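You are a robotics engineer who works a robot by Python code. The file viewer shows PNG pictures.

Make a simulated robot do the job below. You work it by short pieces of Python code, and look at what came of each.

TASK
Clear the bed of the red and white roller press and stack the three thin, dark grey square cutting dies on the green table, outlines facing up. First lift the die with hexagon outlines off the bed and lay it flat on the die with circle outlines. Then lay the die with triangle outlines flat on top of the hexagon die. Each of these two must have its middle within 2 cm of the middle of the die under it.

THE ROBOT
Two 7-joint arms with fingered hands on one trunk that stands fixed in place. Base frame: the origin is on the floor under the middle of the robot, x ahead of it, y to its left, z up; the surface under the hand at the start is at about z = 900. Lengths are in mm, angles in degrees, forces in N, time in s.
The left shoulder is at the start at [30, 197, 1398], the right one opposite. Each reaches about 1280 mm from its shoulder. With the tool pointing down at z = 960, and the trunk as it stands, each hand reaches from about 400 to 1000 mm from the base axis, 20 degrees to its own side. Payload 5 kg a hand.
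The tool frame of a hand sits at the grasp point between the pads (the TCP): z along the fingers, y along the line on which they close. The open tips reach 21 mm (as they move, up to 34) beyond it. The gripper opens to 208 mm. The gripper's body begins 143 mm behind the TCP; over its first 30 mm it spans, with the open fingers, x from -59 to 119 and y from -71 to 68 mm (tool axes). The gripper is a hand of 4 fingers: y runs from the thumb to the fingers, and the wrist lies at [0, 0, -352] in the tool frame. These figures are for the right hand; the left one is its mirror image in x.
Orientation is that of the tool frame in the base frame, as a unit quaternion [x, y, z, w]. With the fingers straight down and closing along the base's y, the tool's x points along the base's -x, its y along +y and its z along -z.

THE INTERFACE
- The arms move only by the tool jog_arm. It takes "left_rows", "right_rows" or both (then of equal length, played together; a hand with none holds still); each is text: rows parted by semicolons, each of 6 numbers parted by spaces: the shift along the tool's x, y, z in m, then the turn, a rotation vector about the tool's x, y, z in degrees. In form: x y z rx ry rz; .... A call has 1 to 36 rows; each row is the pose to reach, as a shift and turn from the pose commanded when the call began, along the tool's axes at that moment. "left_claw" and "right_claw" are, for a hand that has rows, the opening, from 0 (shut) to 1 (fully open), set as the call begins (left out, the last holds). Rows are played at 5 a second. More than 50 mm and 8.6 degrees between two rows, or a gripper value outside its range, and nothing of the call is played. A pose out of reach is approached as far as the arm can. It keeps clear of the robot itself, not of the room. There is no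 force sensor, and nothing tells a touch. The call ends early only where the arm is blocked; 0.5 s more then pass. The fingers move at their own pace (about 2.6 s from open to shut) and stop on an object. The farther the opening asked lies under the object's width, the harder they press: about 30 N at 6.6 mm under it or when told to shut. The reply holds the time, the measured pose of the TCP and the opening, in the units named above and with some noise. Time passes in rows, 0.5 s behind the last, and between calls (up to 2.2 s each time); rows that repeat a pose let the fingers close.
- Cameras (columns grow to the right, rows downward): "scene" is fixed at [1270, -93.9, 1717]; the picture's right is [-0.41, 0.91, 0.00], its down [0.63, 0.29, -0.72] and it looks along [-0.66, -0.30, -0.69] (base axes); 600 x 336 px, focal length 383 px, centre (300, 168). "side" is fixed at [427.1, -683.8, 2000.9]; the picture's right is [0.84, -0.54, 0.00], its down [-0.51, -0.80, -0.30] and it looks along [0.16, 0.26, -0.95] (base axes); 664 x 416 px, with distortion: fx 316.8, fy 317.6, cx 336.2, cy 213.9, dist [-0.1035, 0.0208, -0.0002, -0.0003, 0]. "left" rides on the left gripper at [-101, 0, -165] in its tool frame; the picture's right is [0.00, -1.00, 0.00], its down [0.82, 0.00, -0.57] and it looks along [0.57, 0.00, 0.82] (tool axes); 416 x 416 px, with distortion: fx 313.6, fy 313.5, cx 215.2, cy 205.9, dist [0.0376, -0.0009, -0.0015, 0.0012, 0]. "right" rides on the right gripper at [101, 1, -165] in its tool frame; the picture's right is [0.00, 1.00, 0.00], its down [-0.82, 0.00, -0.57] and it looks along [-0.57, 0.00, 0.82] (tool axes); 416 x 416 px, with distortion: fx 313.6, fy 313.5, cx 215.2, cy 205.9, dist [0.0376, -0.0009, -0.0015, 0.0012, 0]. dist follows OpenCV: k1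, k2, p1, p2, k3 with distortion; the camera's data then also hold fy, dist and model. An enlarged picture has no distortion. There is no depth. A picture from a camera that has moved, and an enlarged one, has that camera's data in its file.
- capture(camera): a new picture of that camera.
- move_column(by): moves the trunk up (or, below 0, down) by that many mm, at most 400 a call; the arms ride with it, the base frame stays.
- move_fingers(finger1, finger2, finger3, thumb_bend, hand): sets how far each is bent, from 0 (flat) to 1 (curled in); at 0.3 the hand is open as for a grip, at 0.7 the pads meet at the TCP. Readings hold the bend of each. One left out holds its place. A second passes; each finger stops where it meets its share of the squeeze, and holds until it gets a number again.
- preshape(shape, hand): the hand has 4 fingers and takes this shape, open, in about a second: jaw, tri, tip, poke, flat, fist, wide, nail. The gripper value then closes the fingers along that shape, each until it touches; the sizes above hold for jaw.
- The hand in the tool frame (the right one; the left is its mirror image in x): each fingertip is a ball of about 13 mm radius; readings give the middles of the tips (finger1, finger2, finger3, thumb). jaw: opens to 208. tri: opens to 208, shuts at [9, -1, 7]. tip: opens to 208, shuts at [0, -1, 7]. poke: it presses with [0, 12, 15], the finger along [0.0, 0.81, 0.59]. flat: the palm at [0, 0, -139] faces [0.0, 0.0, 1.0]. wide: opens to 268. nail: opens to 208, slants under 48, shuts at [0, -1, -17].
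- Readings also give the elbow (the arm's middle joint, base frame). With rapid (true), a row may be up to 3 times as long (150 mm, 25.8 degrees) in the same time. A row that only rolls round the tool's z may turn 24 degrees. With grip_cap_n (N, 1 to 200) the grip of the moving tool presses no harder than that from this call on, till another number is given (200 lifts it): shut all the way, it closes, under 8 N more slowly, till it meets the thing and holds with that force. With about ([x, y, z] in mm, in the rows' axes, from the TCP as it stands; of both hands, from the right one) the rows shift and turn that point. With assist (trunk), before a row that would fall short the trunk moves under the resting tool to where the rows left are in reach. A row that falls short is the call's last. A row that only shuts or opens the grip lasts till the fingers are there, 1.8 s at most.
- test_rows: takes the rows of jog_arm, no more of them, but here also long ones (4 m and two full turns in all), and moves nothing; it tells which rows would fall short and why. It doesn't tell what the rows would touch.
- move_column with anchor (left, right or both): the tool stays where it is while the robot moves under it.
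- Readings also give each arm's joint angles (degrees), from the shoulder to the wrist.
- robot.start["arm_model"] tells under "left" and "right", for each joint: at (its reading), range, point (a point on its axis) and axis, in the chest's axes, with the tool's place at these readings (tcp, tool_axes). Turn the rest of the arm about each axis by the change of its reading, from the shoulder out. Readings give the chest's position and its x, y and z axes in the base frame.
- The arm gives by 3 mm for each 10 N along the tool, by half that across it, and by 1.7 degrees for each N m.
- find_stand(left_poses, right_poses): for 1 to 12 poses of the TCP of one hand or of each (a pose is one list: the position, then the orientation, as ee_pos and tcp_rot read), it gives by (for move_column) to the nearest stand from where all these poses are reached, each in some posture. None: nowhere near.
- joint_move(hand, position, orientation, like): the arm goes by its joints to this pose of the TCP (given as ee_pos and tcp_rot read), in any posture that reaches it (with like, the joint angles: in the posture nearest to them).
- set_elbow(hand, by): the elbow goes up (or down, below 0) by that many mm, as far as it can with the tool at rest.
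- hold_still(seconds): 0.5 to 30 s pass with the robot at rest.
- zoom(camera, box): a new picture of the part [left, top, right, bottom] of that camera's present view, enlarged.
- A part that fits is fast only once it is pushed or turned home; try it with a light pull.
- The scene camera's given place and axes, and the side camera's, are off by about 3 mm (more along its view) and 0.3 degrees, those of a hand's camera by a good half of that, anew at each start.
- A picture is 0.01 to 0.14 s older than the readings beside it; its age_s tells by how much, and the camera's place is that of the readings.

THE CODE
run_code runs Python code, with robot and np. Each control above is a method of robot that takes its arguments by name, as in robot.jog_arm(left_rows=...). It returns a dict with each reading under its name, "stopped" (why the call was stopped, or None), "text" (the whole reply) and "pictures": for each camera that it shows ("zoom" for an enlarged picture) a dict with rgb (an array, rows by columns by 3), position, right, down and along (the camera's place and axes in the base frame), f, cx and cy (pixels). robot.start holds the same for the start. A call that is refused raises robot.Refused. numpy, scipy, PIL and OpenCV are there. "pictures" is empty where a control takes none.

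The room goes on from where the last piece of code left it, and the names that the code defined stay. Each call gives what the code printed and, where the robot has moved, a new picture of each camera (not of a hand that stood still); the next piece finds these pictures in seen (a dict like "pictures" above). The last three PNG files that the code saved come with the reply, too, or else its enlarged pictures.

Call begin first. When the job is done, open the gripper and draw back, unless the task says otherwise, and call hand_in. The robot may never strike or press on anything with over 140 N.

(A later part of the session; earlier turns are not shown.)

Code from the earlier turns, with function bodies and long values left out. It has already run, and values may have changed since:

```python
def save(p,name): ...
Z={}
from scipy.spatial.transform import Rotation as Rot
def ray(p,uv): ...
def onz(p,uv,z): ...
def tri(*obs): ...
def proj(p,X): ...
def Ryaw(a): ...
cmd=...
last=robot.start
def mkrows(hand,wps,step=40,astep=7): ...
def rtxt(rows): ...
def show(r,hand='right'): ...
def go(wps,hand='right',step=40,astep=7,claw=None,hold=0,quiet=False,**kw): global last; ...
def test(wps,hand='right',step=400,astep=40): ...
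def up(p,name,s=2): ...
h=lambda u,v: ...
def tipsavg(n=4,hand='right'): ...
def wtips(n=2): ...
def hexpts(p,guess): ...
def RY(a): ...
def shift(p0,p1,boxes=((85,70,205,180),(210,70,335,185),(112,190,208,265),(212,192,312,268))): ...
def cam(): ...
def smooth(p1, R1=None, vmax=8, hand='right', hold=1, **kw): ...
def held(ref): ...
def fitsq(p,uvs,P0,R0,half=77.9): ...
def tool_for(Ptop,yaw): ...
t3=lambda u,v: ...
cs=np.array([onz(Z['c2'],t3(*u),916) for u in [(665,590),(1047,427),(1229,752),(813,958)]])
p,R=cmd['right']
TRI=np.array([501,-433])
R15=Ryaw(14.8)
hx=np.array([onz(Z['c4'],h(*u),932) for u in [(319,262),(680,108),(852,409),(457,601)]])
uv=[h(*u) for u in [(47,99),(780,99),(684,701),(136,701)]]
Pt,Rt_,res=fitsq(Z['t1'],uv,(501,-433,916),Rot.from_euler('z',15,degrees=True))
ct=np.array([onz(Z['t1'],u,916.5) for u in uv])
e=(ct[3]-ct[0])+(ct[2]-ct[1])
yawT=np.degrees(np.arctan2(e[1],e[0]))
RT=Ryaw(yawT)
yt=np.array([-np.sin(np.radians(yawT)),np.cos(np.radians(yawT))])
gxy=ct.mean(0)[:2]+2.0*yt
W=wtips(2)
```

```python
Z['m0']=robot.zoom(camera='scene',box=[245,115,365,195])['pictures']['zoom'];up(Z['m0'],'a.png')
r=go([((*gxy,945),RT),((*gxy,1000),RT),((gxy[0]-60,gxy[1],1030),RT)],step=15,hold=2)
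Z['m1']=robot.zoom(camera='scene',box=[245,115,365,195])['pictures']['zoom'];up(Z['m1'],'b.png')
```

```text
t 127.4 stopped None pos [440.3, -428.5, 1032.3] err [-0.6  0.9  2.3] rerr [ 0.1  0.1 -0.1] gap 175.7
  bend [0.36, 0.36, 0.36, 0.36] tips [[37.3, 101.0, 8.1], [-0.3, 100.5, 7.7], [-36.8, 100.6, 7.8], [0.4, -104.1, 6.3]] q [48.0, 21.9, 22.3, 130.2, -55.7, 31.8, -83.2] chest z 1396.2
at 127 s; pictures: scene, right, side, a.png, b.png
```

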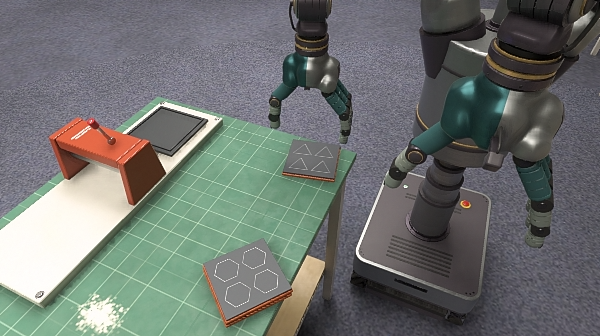

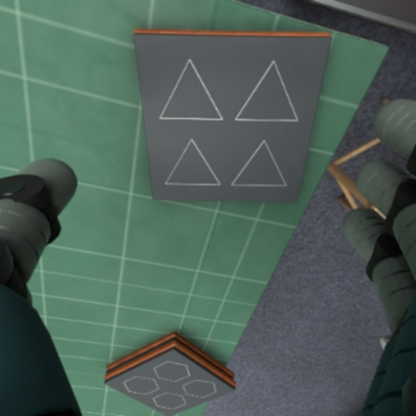

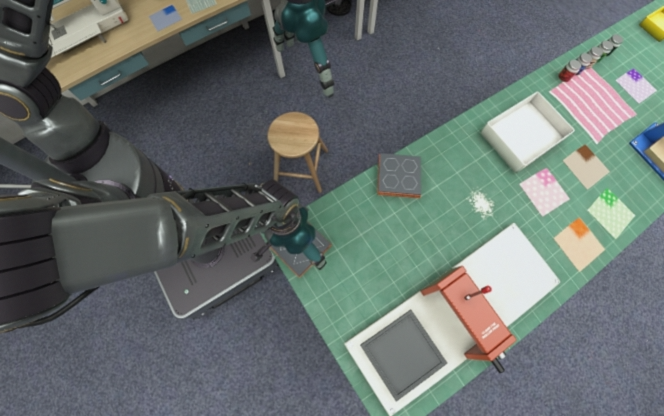

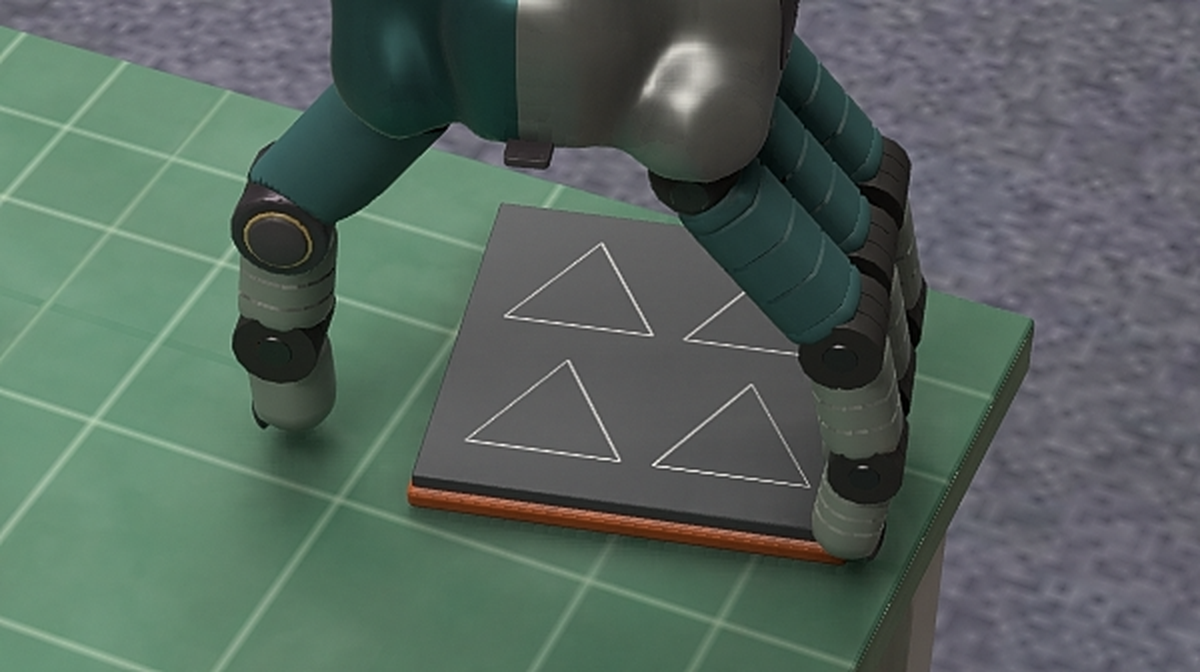

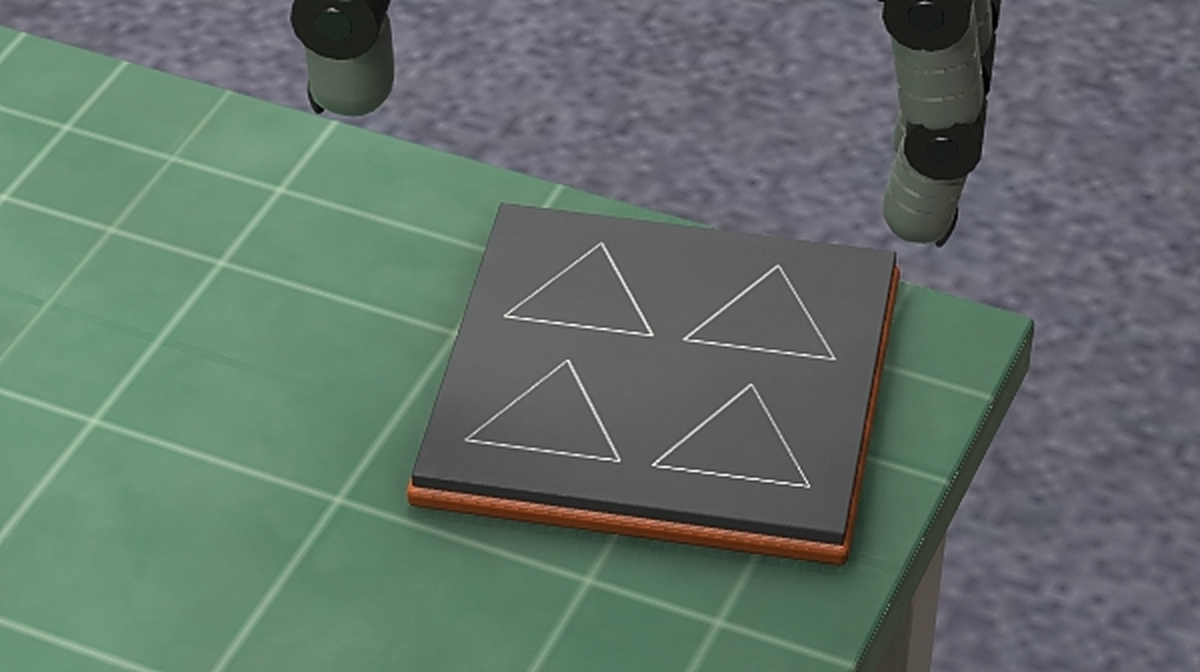

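```python
p=seen['right']
ct=np.array([onz(p,u,916.5) for u in [(134.5,36),(331,37.5),(298,201),(152.5,200)]]);print(ct,ct.mean(0))
cs2=np.array([onz(Z['m1'],h(*u),916) for u in [(501,204),(895,253),(843,534),(413,477)]]);print(cs2,cs2.mean(0))
e=(ct[3]-ct[0])+(ct[2]-ct[1]);yawT=np.degrees(np.arctan2(e[1],e[0]));print(yawT)
RT=Ryaw(yawT);yt=np.array([-np.sin(np.radians(yawT)),np.cos(np.radians(yawT))])
gxy=ct.mean(0)[:2]+1.5*yt
test([((*gxy,990),RT),((*gxy,918),RT)])
r=go([((*gxy,990),RT),((*gxy,946),RT)],hold=3,step=15)
Z['t2']=robot.zoom(camera='right',box=[40,0,390,350])['pictures']['zoom'];up(Z['t2'],'a.png')
```

```text
[[ 389.  -507.1  916.5]
 [ 352.9 -357.   916.5]
 [ 503.1 -321.2  916.5]
 [ 539.9 -473.4  916.5]] [ 446.2 -414.7  916.5]
[[ 395.2 -514.   916. ]
 [ 359.6 -364.1  916. ]
 [ 509.5 -328.8  916. ]
 [ 545.8 -478.1  916. ]] [ 452.5 -421.3  916. ]
12.991399590525996
every row is in reach
right fingertips at the last pose, as now bent (base frame): [[386.0, -322.0, 912.0], [422.0, -314.0, 912.0], [458.0, -306.0, 912.0], [468.0, -514.0, 914.0]]
t 129.2 stopped None pos [445.6, -413.0, 948.3] err [-0.3  0.2  2.3] rerr [ 0.2  0.  -0. ] gap 175.7
  bend [0.36, 0.36, 0.36, 0.36] tips [[37.3, 101.0, 8.1], [-0.3, 100.5, 7.7], [-36.8, 100.6, 7.8], [0.4, -104.1, 6.3]] q [42.5, 31.9, 14.7, 129.4, -72.0, 26.1, -66.0] chest z 1396.5
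at 129 s; pictures: scene, right, side, a.png
```

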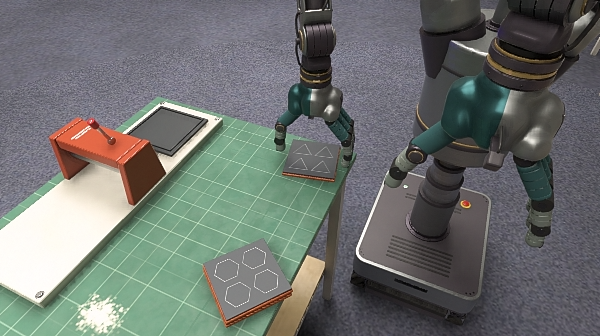

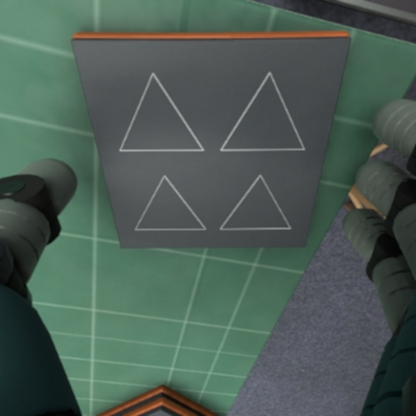

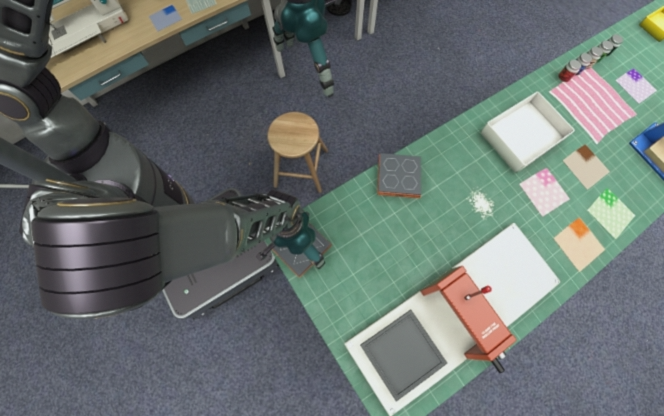

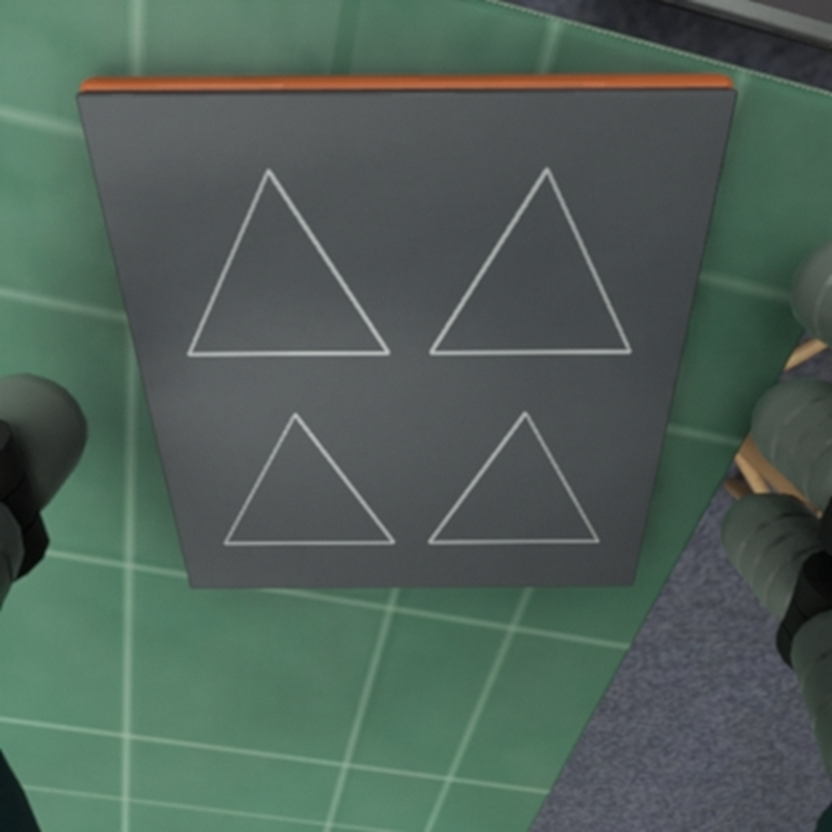

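```python
uv=[h(*u) for u in [(77,96),(737,91),(634,585),(190,587)]]
ct=np.array([onz(Z['t2'],u,916.3) for u in uv]);print(ct,ct.mean(0))
e=(ct[3]-ct[0])+(ct[2]-ct[1]);yawT=np.degrees(np.arctan2(e[1],e[0]));print(yawT)
RT=Ryaw(yawT);yt=np.array([-np.sin(np.radians(yawT)),np.cos(np.radians(yawT))])
gxy=ct.mean(0)[:2]+1.5*yt
for z in (934,924,920,918):
    r=go([((*gxy,z),RT)],step=5,hold=1,quiet=True)
    print(z);W=wtips(2);print('  offs',(W[:,:2]-ct.mean(0)[:2])@yt)
    if last['right_ee_pos'][2]-z>4.2: break
```

```text
[[ 388.5 -508.   916.3]
 [ 353.6 -357.3  916.3]
 [ 504.5 -322.1  916.3]
 [ 539.3 -474.3  916.3]] [ 446.5 -415.4  916.3]
12.876838939928614
934
tcp [ 446.2 -412.4  935.6] err [0.1 1.5 1.6] rerr [0.2 0.  0.1] gap 175.7
[[ 387.2 -322.4  927.9]
 [ 423.9 -314.4  928.3]
 [ 459.5 -306.1  928.2]
 [ 469.2 -514.   928.9]]
  offs [ 103.9  103.5  103.7 -101.1]
924
tcp [ 445.2 -413.2  926.3] err [-0.9  0.8  2.3] rerr [0.2 0.  0.1] gap 175.7
[[ 386.2 -323.1  918.6]
 [ 423.  -315.2  919. ]
 [ 458.5 -306.9  918.9]
 [ 468.2 -514.7  919.6]]
  offs [ 103.4  103.   103.1 -101.6]
920
tcp [ 445.7 -411.7  921.4] err [-0.4  2.3  1.4] rerr [0.2 0.  0.1] gap 175.7
[[ 386.7 -321.6  913.7]
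 [ 423.4 -313.7  914.1]
 [ 459.  -305.4  914. ]
 [ 468.7 -513.2  914.7]]
  offs [ 104.8  104.3  104.5 -100.3]
918
tcp [ 445.9 -413.3  922. ] err [-0.2  0.7  4. ] rerr [ 0.2 -0.   0.1] gap 176.0
[[ 386.9 -323.2  914.2]
 [ 423.6 -315.3  914.6]
 [ 459.3 -306.8  913.9]
 [ 468.9 -514.8  915.2]]
  offs [ 103.2  102.7  103.  -101.9]
at 136 s; pictures: scene, right, side
```

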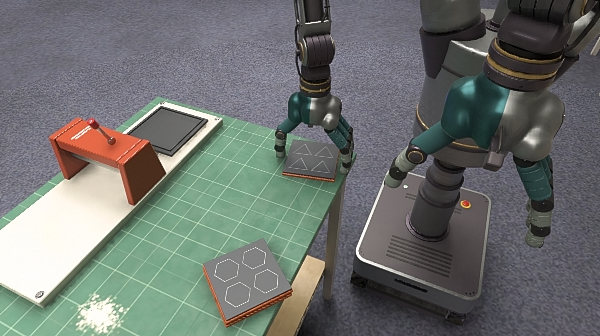

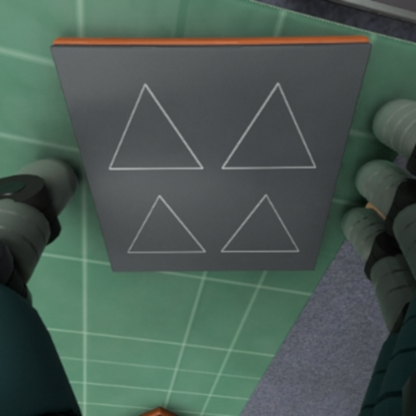

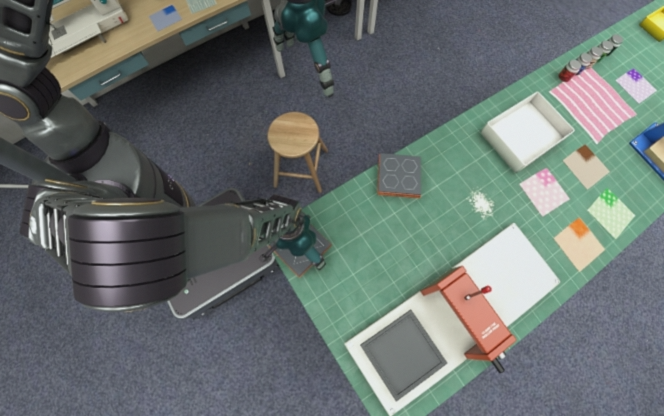

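```python
r=go([((*gxy,918.5),RT)],claw=0.55,hold=7)
wtips(2)
before=cam()
r=go([((*gxy,926),RT)],step=2,hold=1,quiet=True)
wtips(2)
after=cam();print(shift(before,after))
r=robot.hold_still(seconds=5);print(r['right_finger_gap'],shift(after,cam()))
g=np.array([*gxy,926])
r=go([(g+[12,-20,0],RT),(g,RT),(g+[24,0,0],RT),(g,RT),(g+[12,-20,0],RT)],step=12,hold=1,quiet=True)
print(r['right_finger_gap'],r['right_fingertips'],shift(after,cam()))
Z['t3']=robot.zoom(camera='right',box=[35,10,385,360])['pictures']['zoom'];up(Z['t3'],'a.png')
Z['m2']=robot.zoom(camera='scene',box=[245,115,365,195])['pictures']['zoom'];up(Z['m2'],'b.png')
```

```text
t 138.2 stopped None pos [444.8, -412.9, 921.1] err [-1.3  1.1  2.6] rerr [0.6 0.1 0.1] gap 146.8
  bend [0.42, 0.42, 0.42, 0.4] tips [[36.7, 85.7, 7.5], [-0.3, 85.2, 8.3], [-36.7, 85.5, 8.5], [-0.2, -96.2, 6.1]] q [41.5, 35.1, 12.2, 128.2, -76.1, 24.1, -62.6] chest z 1396.5
tcp [ 444.8 -412.8  921.1] err [-1.3  1.2  2.6] rerr [0.6 0.1 0.1] gap 146.8
[[ 389.8 -337.5  914.4]
 [ 426.  -329.6  913.6]
 [ 461.4 -321.2  913.5]
 [ 466.6 -506.4  914. ]]
tcp [ 446.5 -413.6  927.1] err [0.4 0.4 1.1] rerr [0.2 0.1 0.1] gap 144.8
[[ 391.5 -339.8  920. ]
 [ 427.6 -331.8  919.8]
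 [ 463.9 -323.5  919.1]
 [ 467.6 -505.8  920.6]]
[(1.06, -0.75), (1.45, -0.98), (1.47, -0.69), (0.57, -1.65)]
142.9 [(-0.18, -0.16), (0.13, -0.18), (-0.37, 0.52), (-0.22, 0.36)]
142.9 [[37.0, 84.2, 7.5], [0.5, 83.1, 8.0], [-36.8, 85.5, 8.4], [0.1, -94.6, 6.1]] [(-0.16, -0.18), (0.04, -0.25), (-0.33, 0.52), (-0.21, 0.37)]
at 149 s; pictures: scene, right, side, a.png, b.png
```

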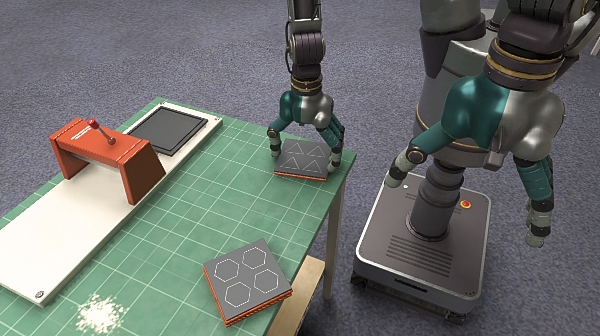

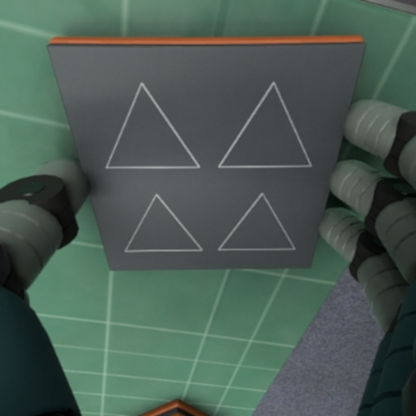

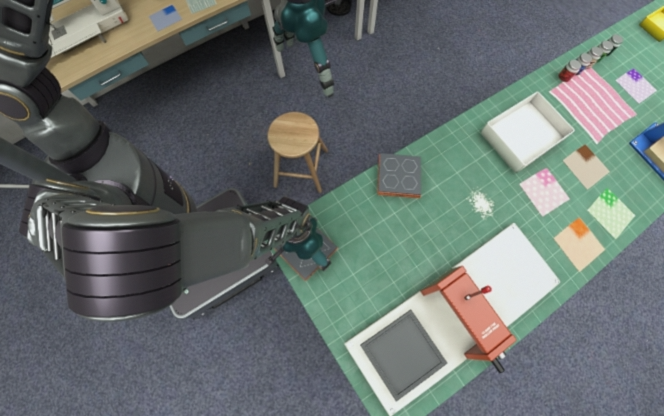

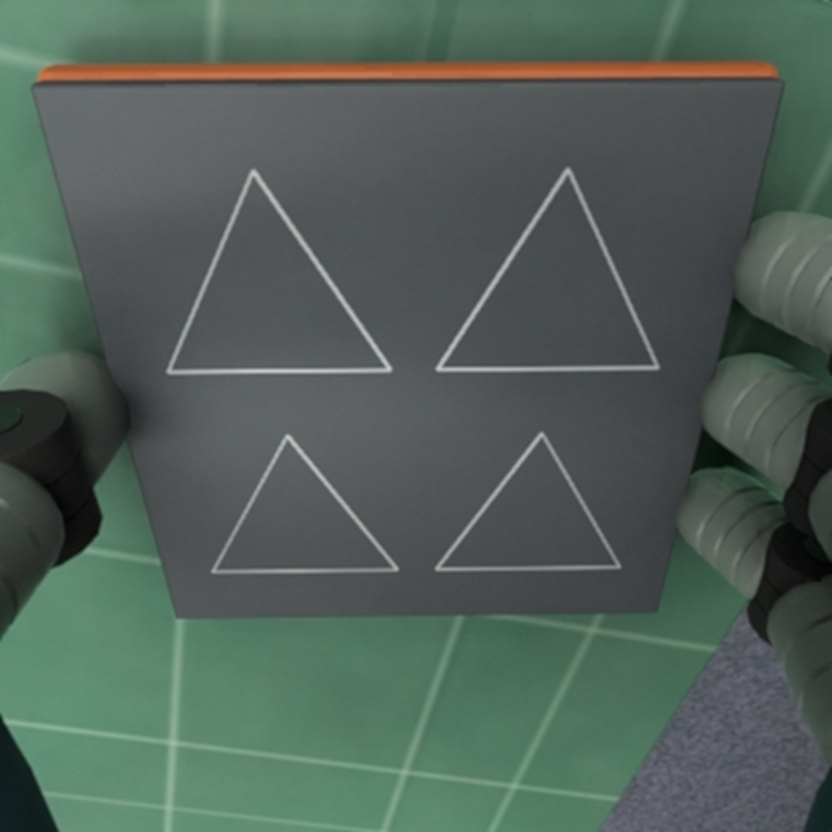

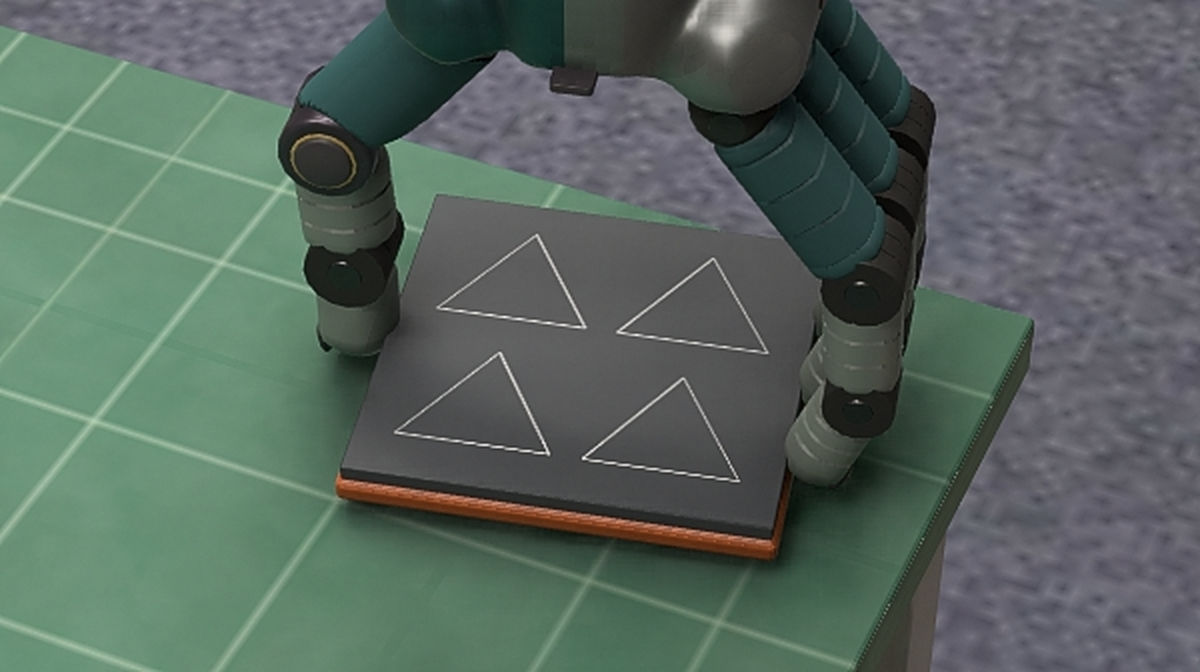

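```python
Pd,Rd,res=fitsq(Z['t3'],[h(*u) for u in [(33,86),(784,81),(657,611),(177,618)]],(458,-435,921),Rot.from_euler('z',13,degrees=True))
print(Pd,Rd.as_euler('xyz',degrees=True),res)
T,P,Q,G=tipsavg(2)
d_t=Q.inv().apply(Pd-P);Rd_t=Q.inv()*Rd;print('die top centre in tool',d_t,G,T)
ref=cam()
p,R=tool_for((500,-455,927),18);smooth(p,R,quiet=True)
print(last['right_finger_gap'],last['right_fingertips'],shift(ref,cam()))
r=robot.hold_still(seconds=5);print(r['right_finger_gap'],r['right_fingertips'],shift(ref,cam()))
```

```text
[ 458.8 -437.   919.9] [-0.8 -0.  12.9] [-0.2 -0.3 -0.1  0.2 -0.   0.   0.5  0.1]
die top centre in tool [-0.7 -3.9  7.8] 142.9 [[ 37.   84.2   7.5]
 [  0.5  83.1   8. ]
 [-36.8  85.5   8.4]
 [  0.1 -94.6   6.1]]
142.9 [[37.0, 84.2, 7.5], [0.5, 83.1, 8.0], [-36.8, 85.5, 8.4], [0.1, -94.6, 6.1]] [(0.1, 0.08), (0.49, -0.11), (-0.04, 0.51), (0.04, -0.05)]
142.9 [[37.0, 84.2, 7.5], [0.5, 83.1, 8.0], [-36.8, 85.5, 8.4], [0.1, -94.6, 6.1]] [(-0.03, 0.09), (0.47, -0.05), (-0.08, 0.49), (0.02, -0.02)]
at 157 s; pictures: scene, right, side
```

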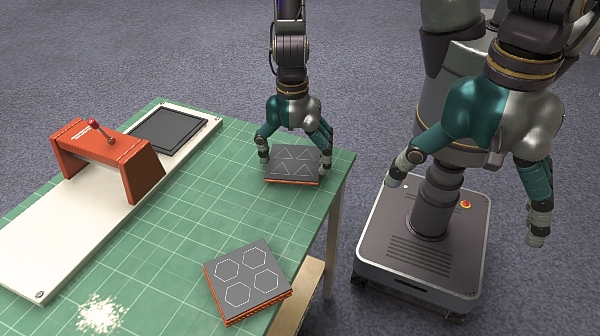

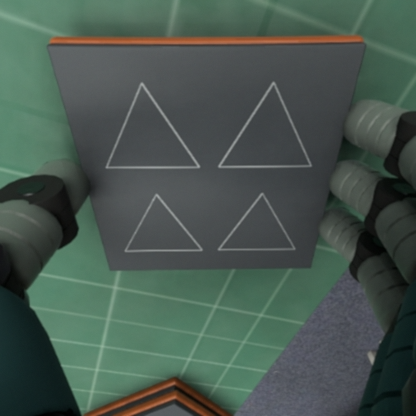

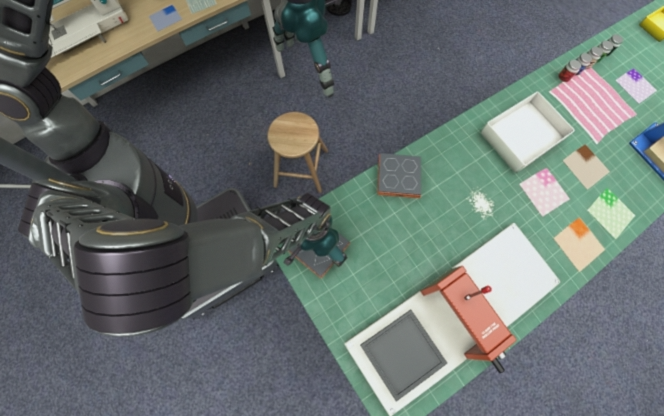

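```python
def held2():
    s=shift(ref,cam());g=last['right_finger_gap'];print('  gap',g,s);return g>138 and np.abs(s).max()<3
p,R=tool_for((630,-510,927),35);smooth(p,R,quiet=True);ok=held2()
if ok:
    p,R=tool_for((899-0.613*215,-392-0.79*215,927),52.2);smooth(p,R,hold=2);ok=held2()
Z['c5']=robot.zoom(camera='right',box=[110,216,310,416])['pictures']['zoom'];up(Z['c5'],'a.png')
Z['c6']=robot.zoom(camera='scene',box=[170,176,310,332])['pictures']['zoom'];up(Z['c6'],'b.png',3)
```

```text
gap 142.9 [(0.1, 0.03), (0.44, -0.09), (-0.0, 0.48), (-0.02, -0.14)]
t 170.1 stopped None pos [763.1, -559.2, 937.0] err [-0.7  0.9  2.1] rerr [ 0.1 -0.3  0.1] gap 142.9
  bend [0.43, 0.43, 0.43, 0.41] tips [[37.0, 84.2, 7.5], [0.5, 83.1, 8.0], [-36.8, 85.5, 8.4], [0.0, -93.8, 5.1]] q [43.4, 61.0, 32.6, 64.9, -54.2, 61.3, -141.7] chest z 1396.4
  gap 142.9 [(0.07, -0.06), (0.5, -0.11), (0.04, 0.39), (-0.07, -0.22)]
at 170 s; pictures: scene, right, side, a.png, b.png
```

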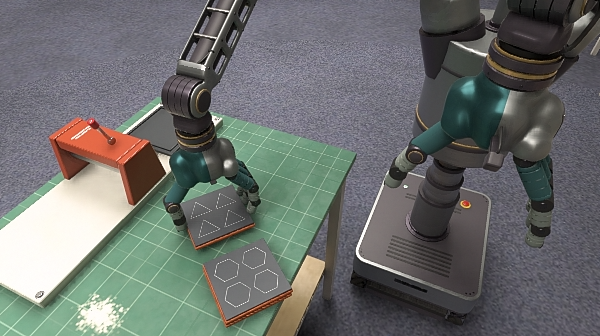

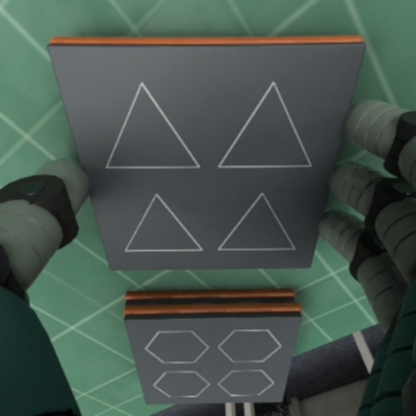

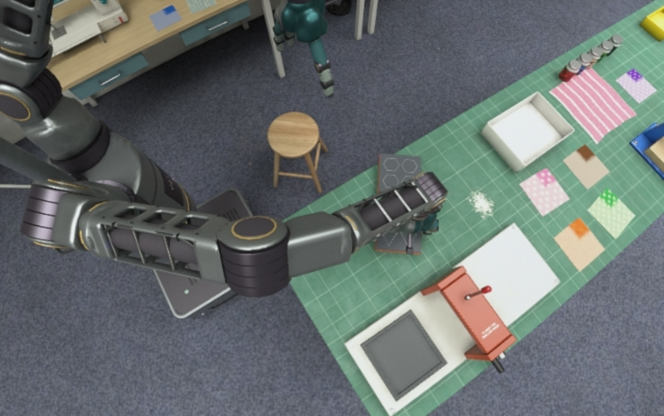

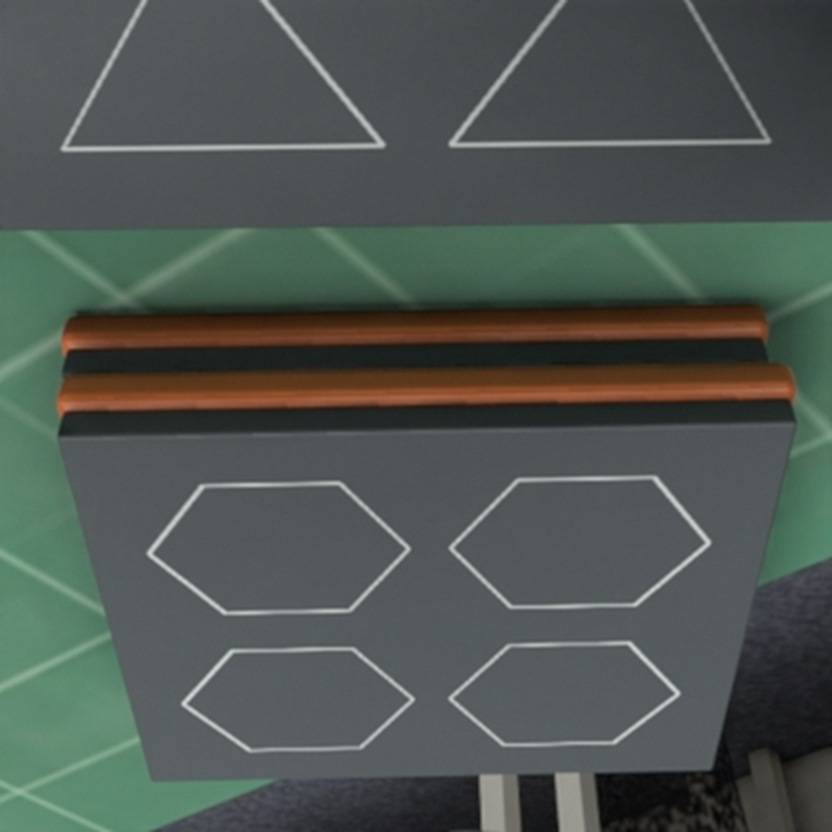

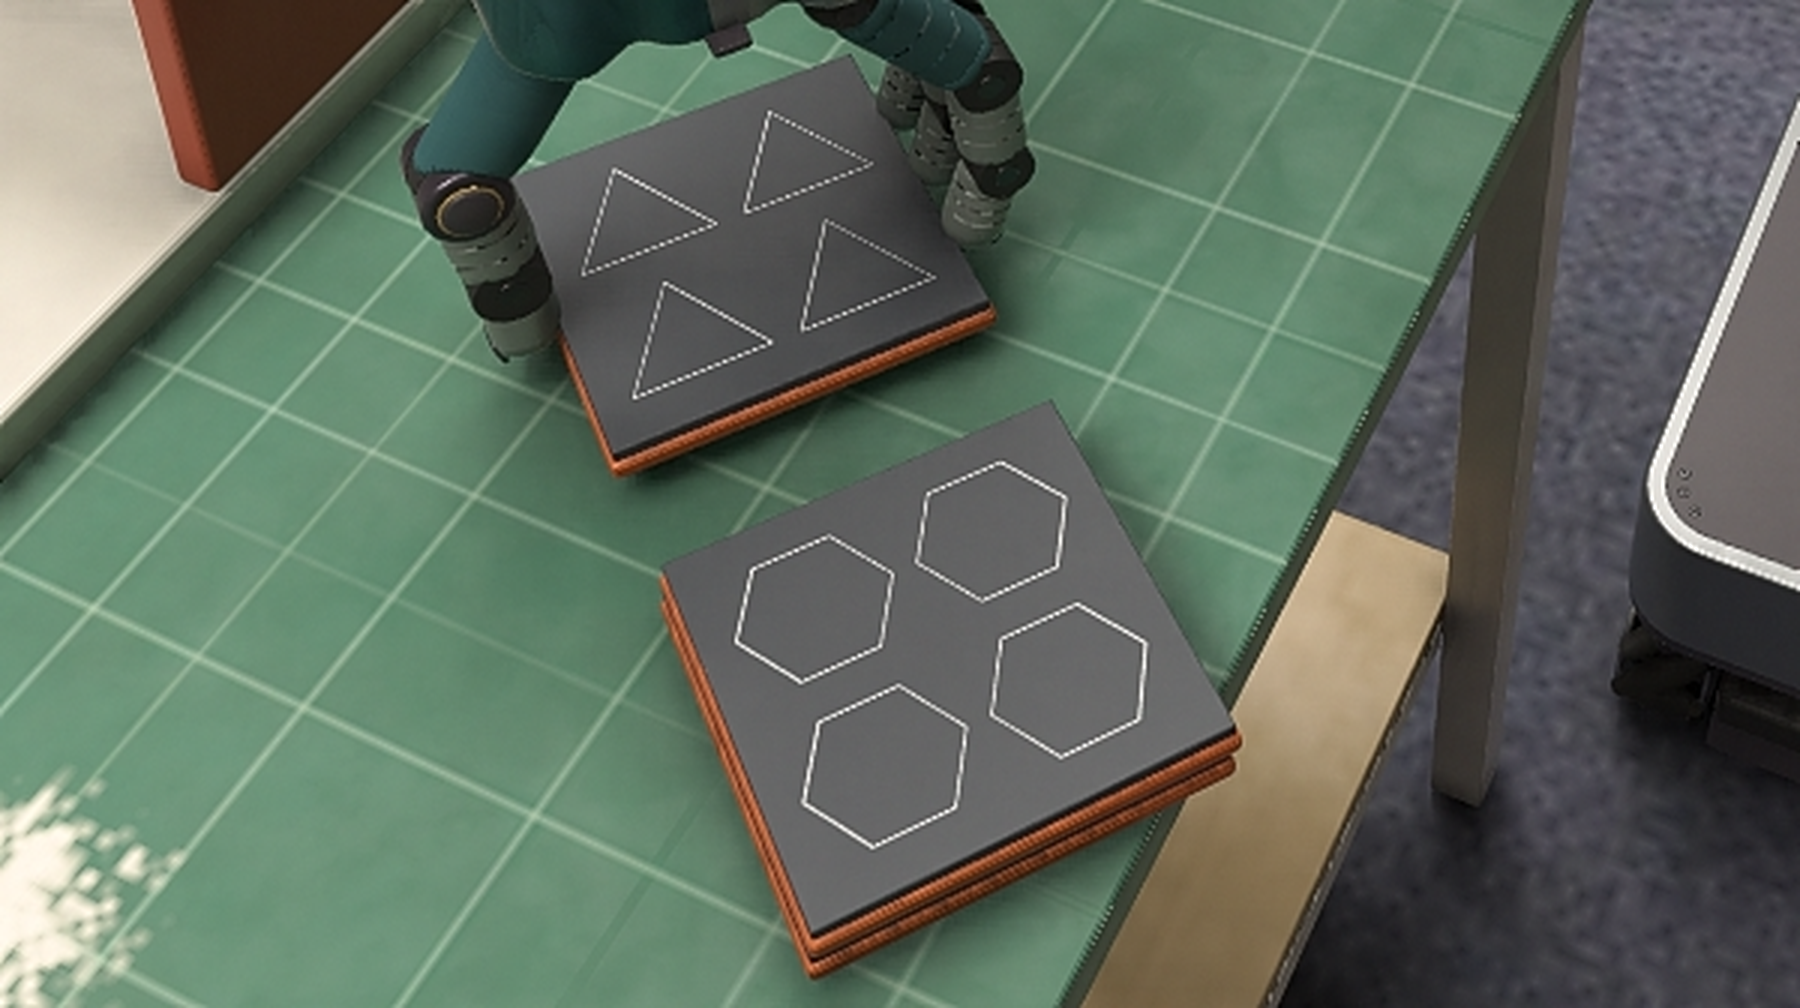

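```python
hc=np.array([onz(Z['c5'],h(*u),932) for u in [(58,437),(796,422),(713,769),(152,780)]]);print(hc,hc.mean(0))
tgt=np.array([897.8,-391.5])
p,R=tool_for((899-0.613*215,-392-0.79*215,957),52.2);smooth(p,R,vmax=6,quiet=True);ok=held2()
if ok:
    p,R=tool_for((tgt[0],tgt[1]-0.7,957),52.2);smooth(p,R,hold=2);ok=held2()
T,P,Q,G=tipsavg(2);print('held die by FK',P+Q.apply(d_t),(Q*Rd_t).as_euler('xyz',degrees=True),tgt)
Z['c7']=robot.zoom(camera='scene',box=[170,220,330,332])['pictures']['zoom'];up(Z['c7'],'b.png',3)
```

```text
[[ 913.4 -498.5  932. ]
 [ 788.4 -402.7  932. ]
 [ 885.5 -276.1  932. ]
 [1011.  -373.5  932. ]] [ 899.6 -387.7  932. ]
  gap 142.9 [(-0.06, 0.19), (0.35, -0.02), (0.17, 0.32), (-0.28, -0.26)]
t 179.7 stopped None pos [893.8, -389.8, 965.8] err [-0.6  0.6  0.9] rerr [-0.3  0.  -0.1] gap 142.9
  bend [0.43, 0.43, 0.43, 0.41] tips [[37.1, 82.9, 7.9], [0.5, 83.1, 9.4], [-36.8, 83.0, 8.5], [0.2, -94.2, 5.6]] q [24.3, 72.2, 31.9, 43.4, -53.0, 71.7, -137.0] chest z 1395.5
  gap 142.9 [(-0.03, 0.17), (0.23, -0.04), (0.18, 0.32), (-0.22, -0.3)]
held die by FK [ 897.1 -391.6  957.9] [-0.1  0.2 52.1] [ 897.8 -391.5]
at 181 s; pictures: scene, right, side, b.png
```

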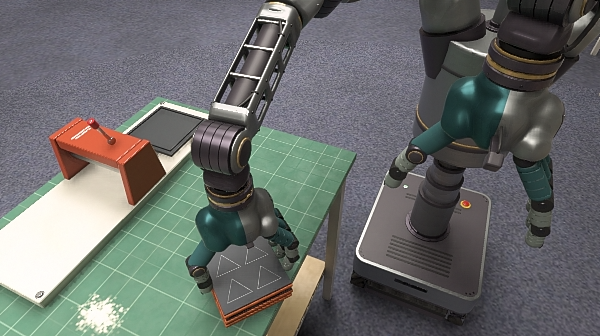

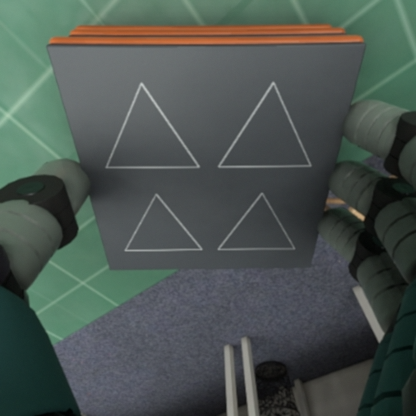

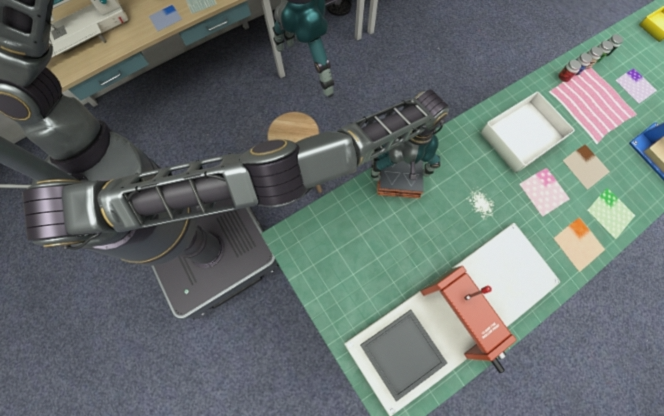

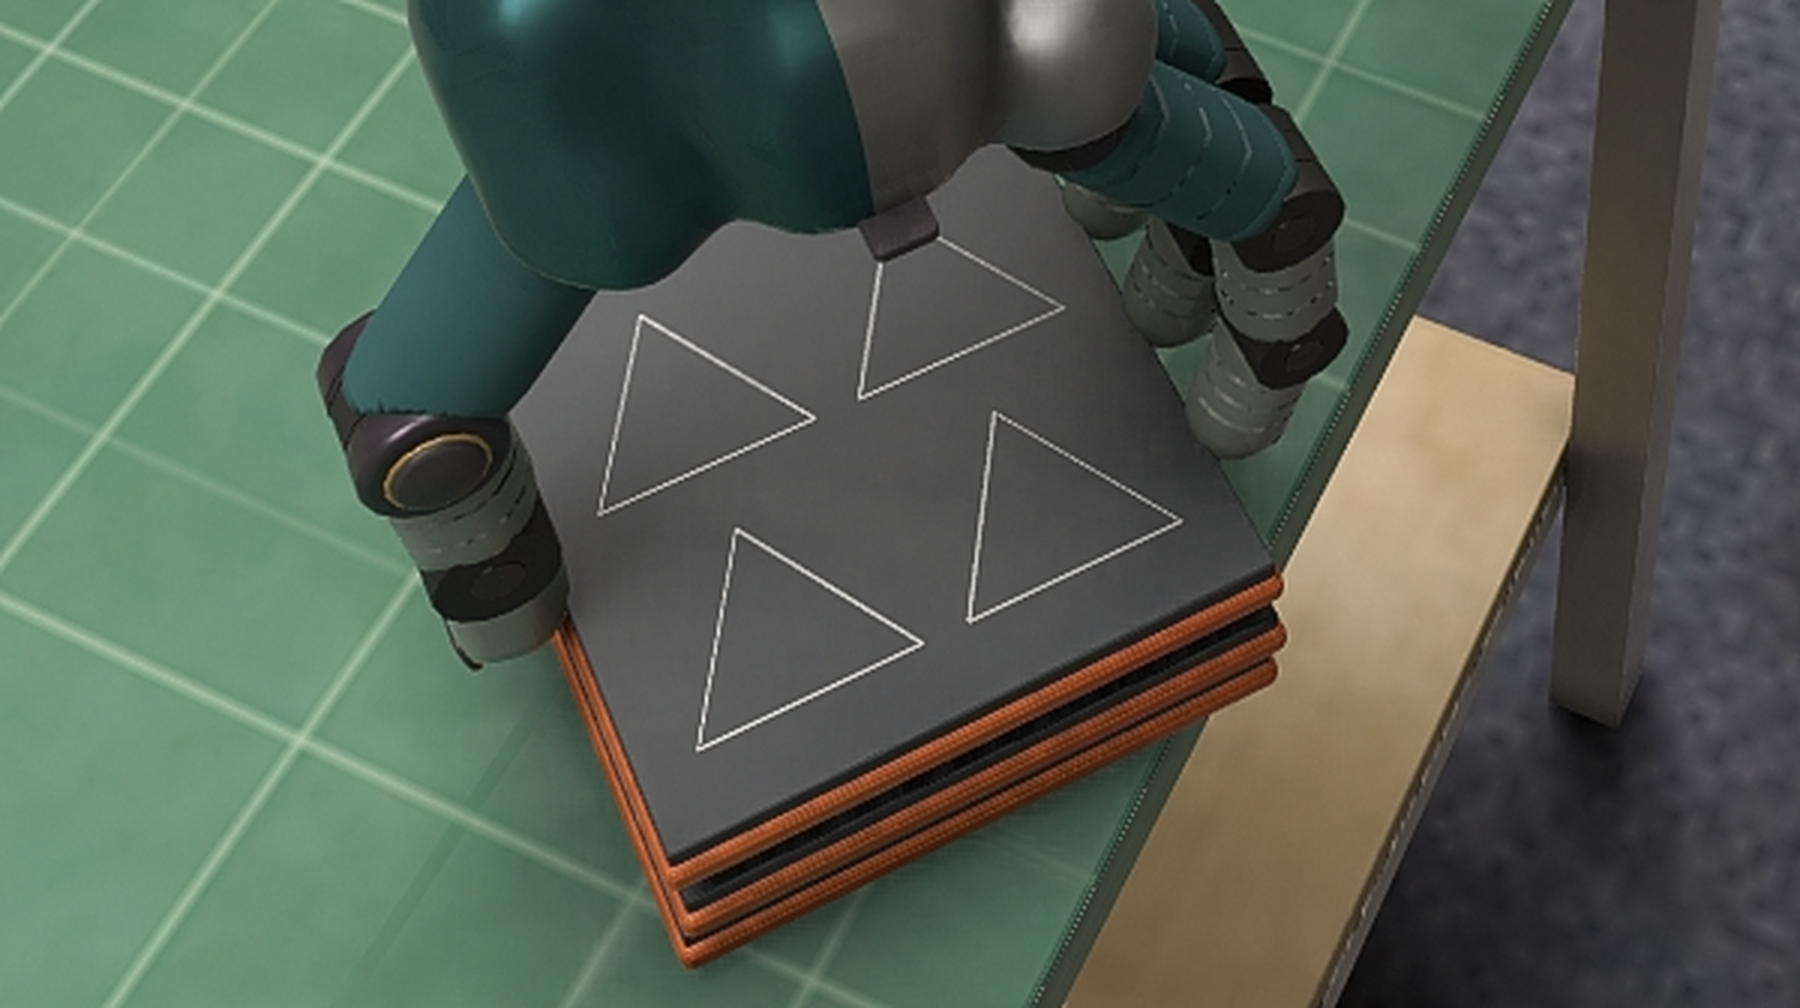

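```python
a=np.array([onz(Z['c7'],t3(*u),957.9) for u in [(1275,564),(669,856)]]);b=np.array([onz(Z['c7'],t3(*u),932) for u in [(1278,615),(686,904)]])
off=(a-b)[:,:2].mean(0);print('offset',off)
t2=tgt-np.clip(off,-3,3)*0.7
for z in (951,948,946.2):
    p,R=tool_for((t2[0],t2[1]-0.7,z),52.2);smooth(p,R,vmax=3,quiet=True)
    T,P,Q,G=tipsavg(2);print(z,'die',P+Q.apply(d_t),(Q*Rd_t).as_euler('xyz',degrees=True),'err',P-p,G)
held2()
Z['c8']=robot.zoom(camera='scene',box=[170,220,330,332])['pictures']['zoom'];up(Z['c8'],'b.png',3)
```

```text
offset [0.8 0. ]
951 die [ 895.4 -390.1  952.9] [-0.1  0.2 52.1] err [-1.8  2.2  1.9] 142.9
948 die [ 896.  -391.4  950.1] [ 0.1  0.1 52.1] err [-1.2  0.8  2.1] 142.9
946.2 die [ 895.9 -390.8  947.7] [ 0.   0.  52.1] err [-1.3  1.5  1.5] 142.9
  gap 142.9 [(-0.14, 0.11), (0.21, -0.07), (0.13, 0.26), (-0.17, -0.33)]
at 186 s; pictures: scene, right, side, b.png
```

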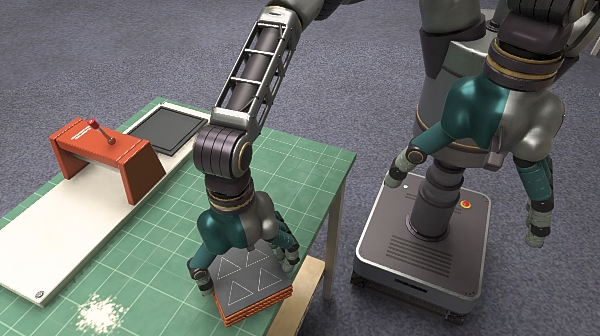

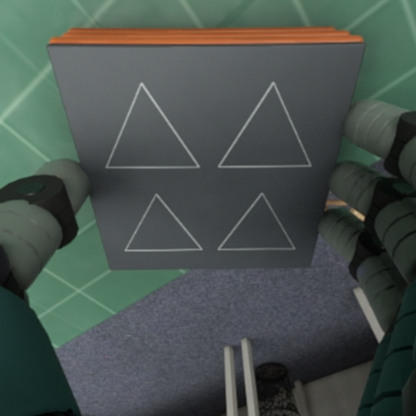

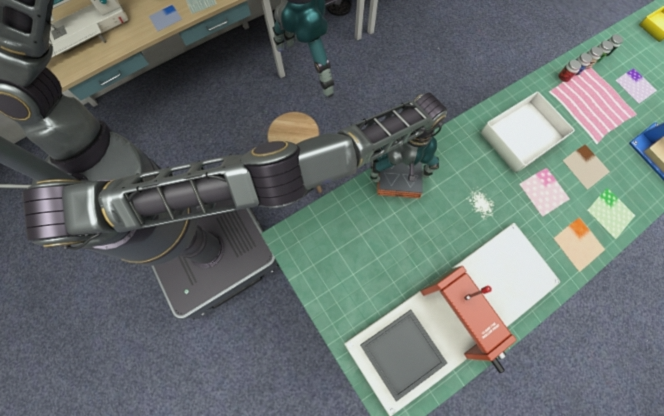

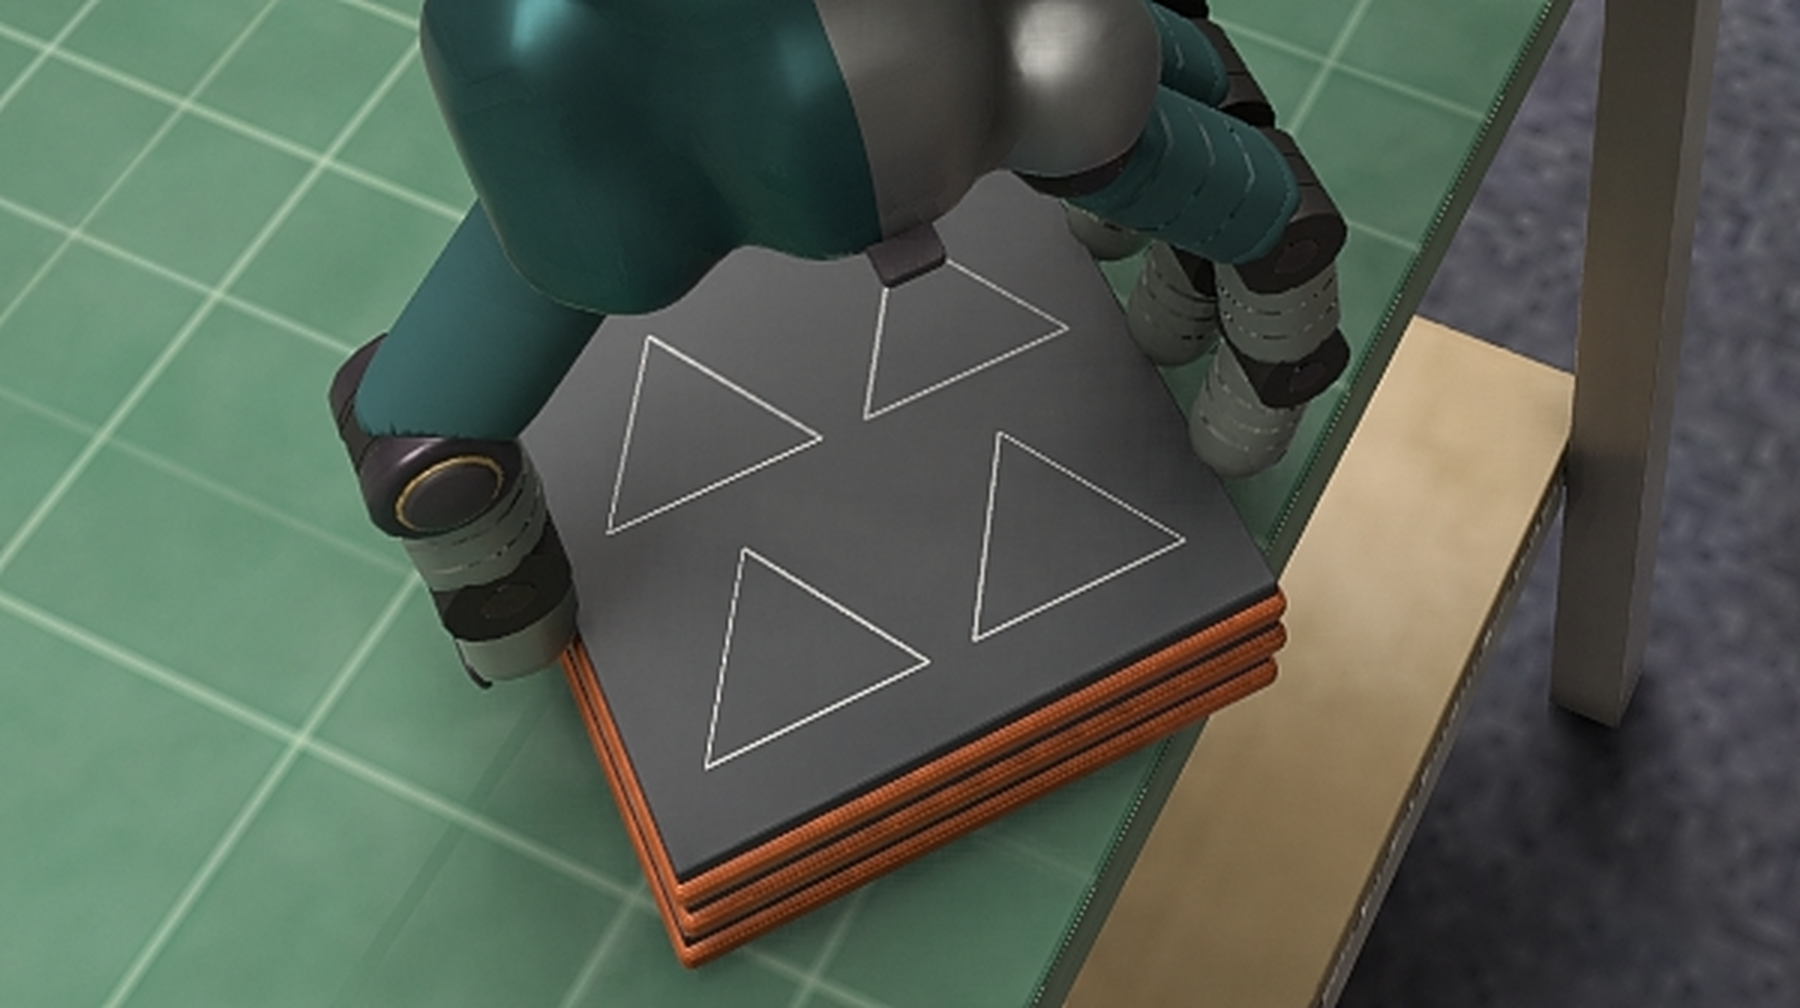

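```python
p,R=tool_for((t2[0],t2[1]-0.7,945.6),52.2);smooth(p,R,vmax=3,quiet=True)
r=go([(p,R)],claw=0.92,hold=6)
r=go([(p+[0,0,20],R),(p+[0,0,110],R)],step=15,quiet=True)
r=go([((760,-540,1090),Ryaw(45))],step=30,claw=1.0,hold=2,quiet=True)
Z['f0']=robot.zoom(camera='right',box=[120,130,320,330])['pictures']['zoom'];up(Z['f0'],'a.png')
r=go([((520,-600,1190),Ryaw(10))],step=35,hold=2)
robot.hold_still(seconds=3)
Z['f1']=robot.zoom(camera='scene',box=[170,220,330,332])['pictures']['zoom'];up(Z['f1'],'b.png',3)
Z['f2']=robot.zoom(camera='side',box=[345,143,455,212])['pictures']['zoom'];up(Z['f2'],'c.png',2)
```

```text
t 189.9 stopped None pos [893.1, -390.0, 956.4] err [-0.7  0.5  2.9] rerr [ 0.   0.  -0.1] gap 188.0
  bend [0.33, 0.33, 0.33, 0.34] tips [[36.5, 108.0, 7.8], [-0.2, 107.6, 7.2], [-37.3, 107.3, 8.5], [-0.3, -112.4, 4.0]] q [24.4, 72.8, 31.6, 43.4, -53.0, 71.0, -137.0] chest z 1395.6
t 197.4 stopped None pos [518.4, -599.4, 1192.6] err [-1.6  0.6  2.6] rerr [ 0.1  0.  -0.1] gap 206.7
  bend [0.3, 0.3, 0.3, 0.3] tips [[36.7, 116.4, 7.6], [-0.3, 117.4, 8.4], [-36.5, 117.2, 8.3], [-0.4, -120.1, 5.3]] q [62.2, 18.3, 34.9, 102.3, -33.7, 56.5, -112.2] chest z 1396.5
at 200 s; pictures: scene, right, side, a.png, b.png, c.png
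```

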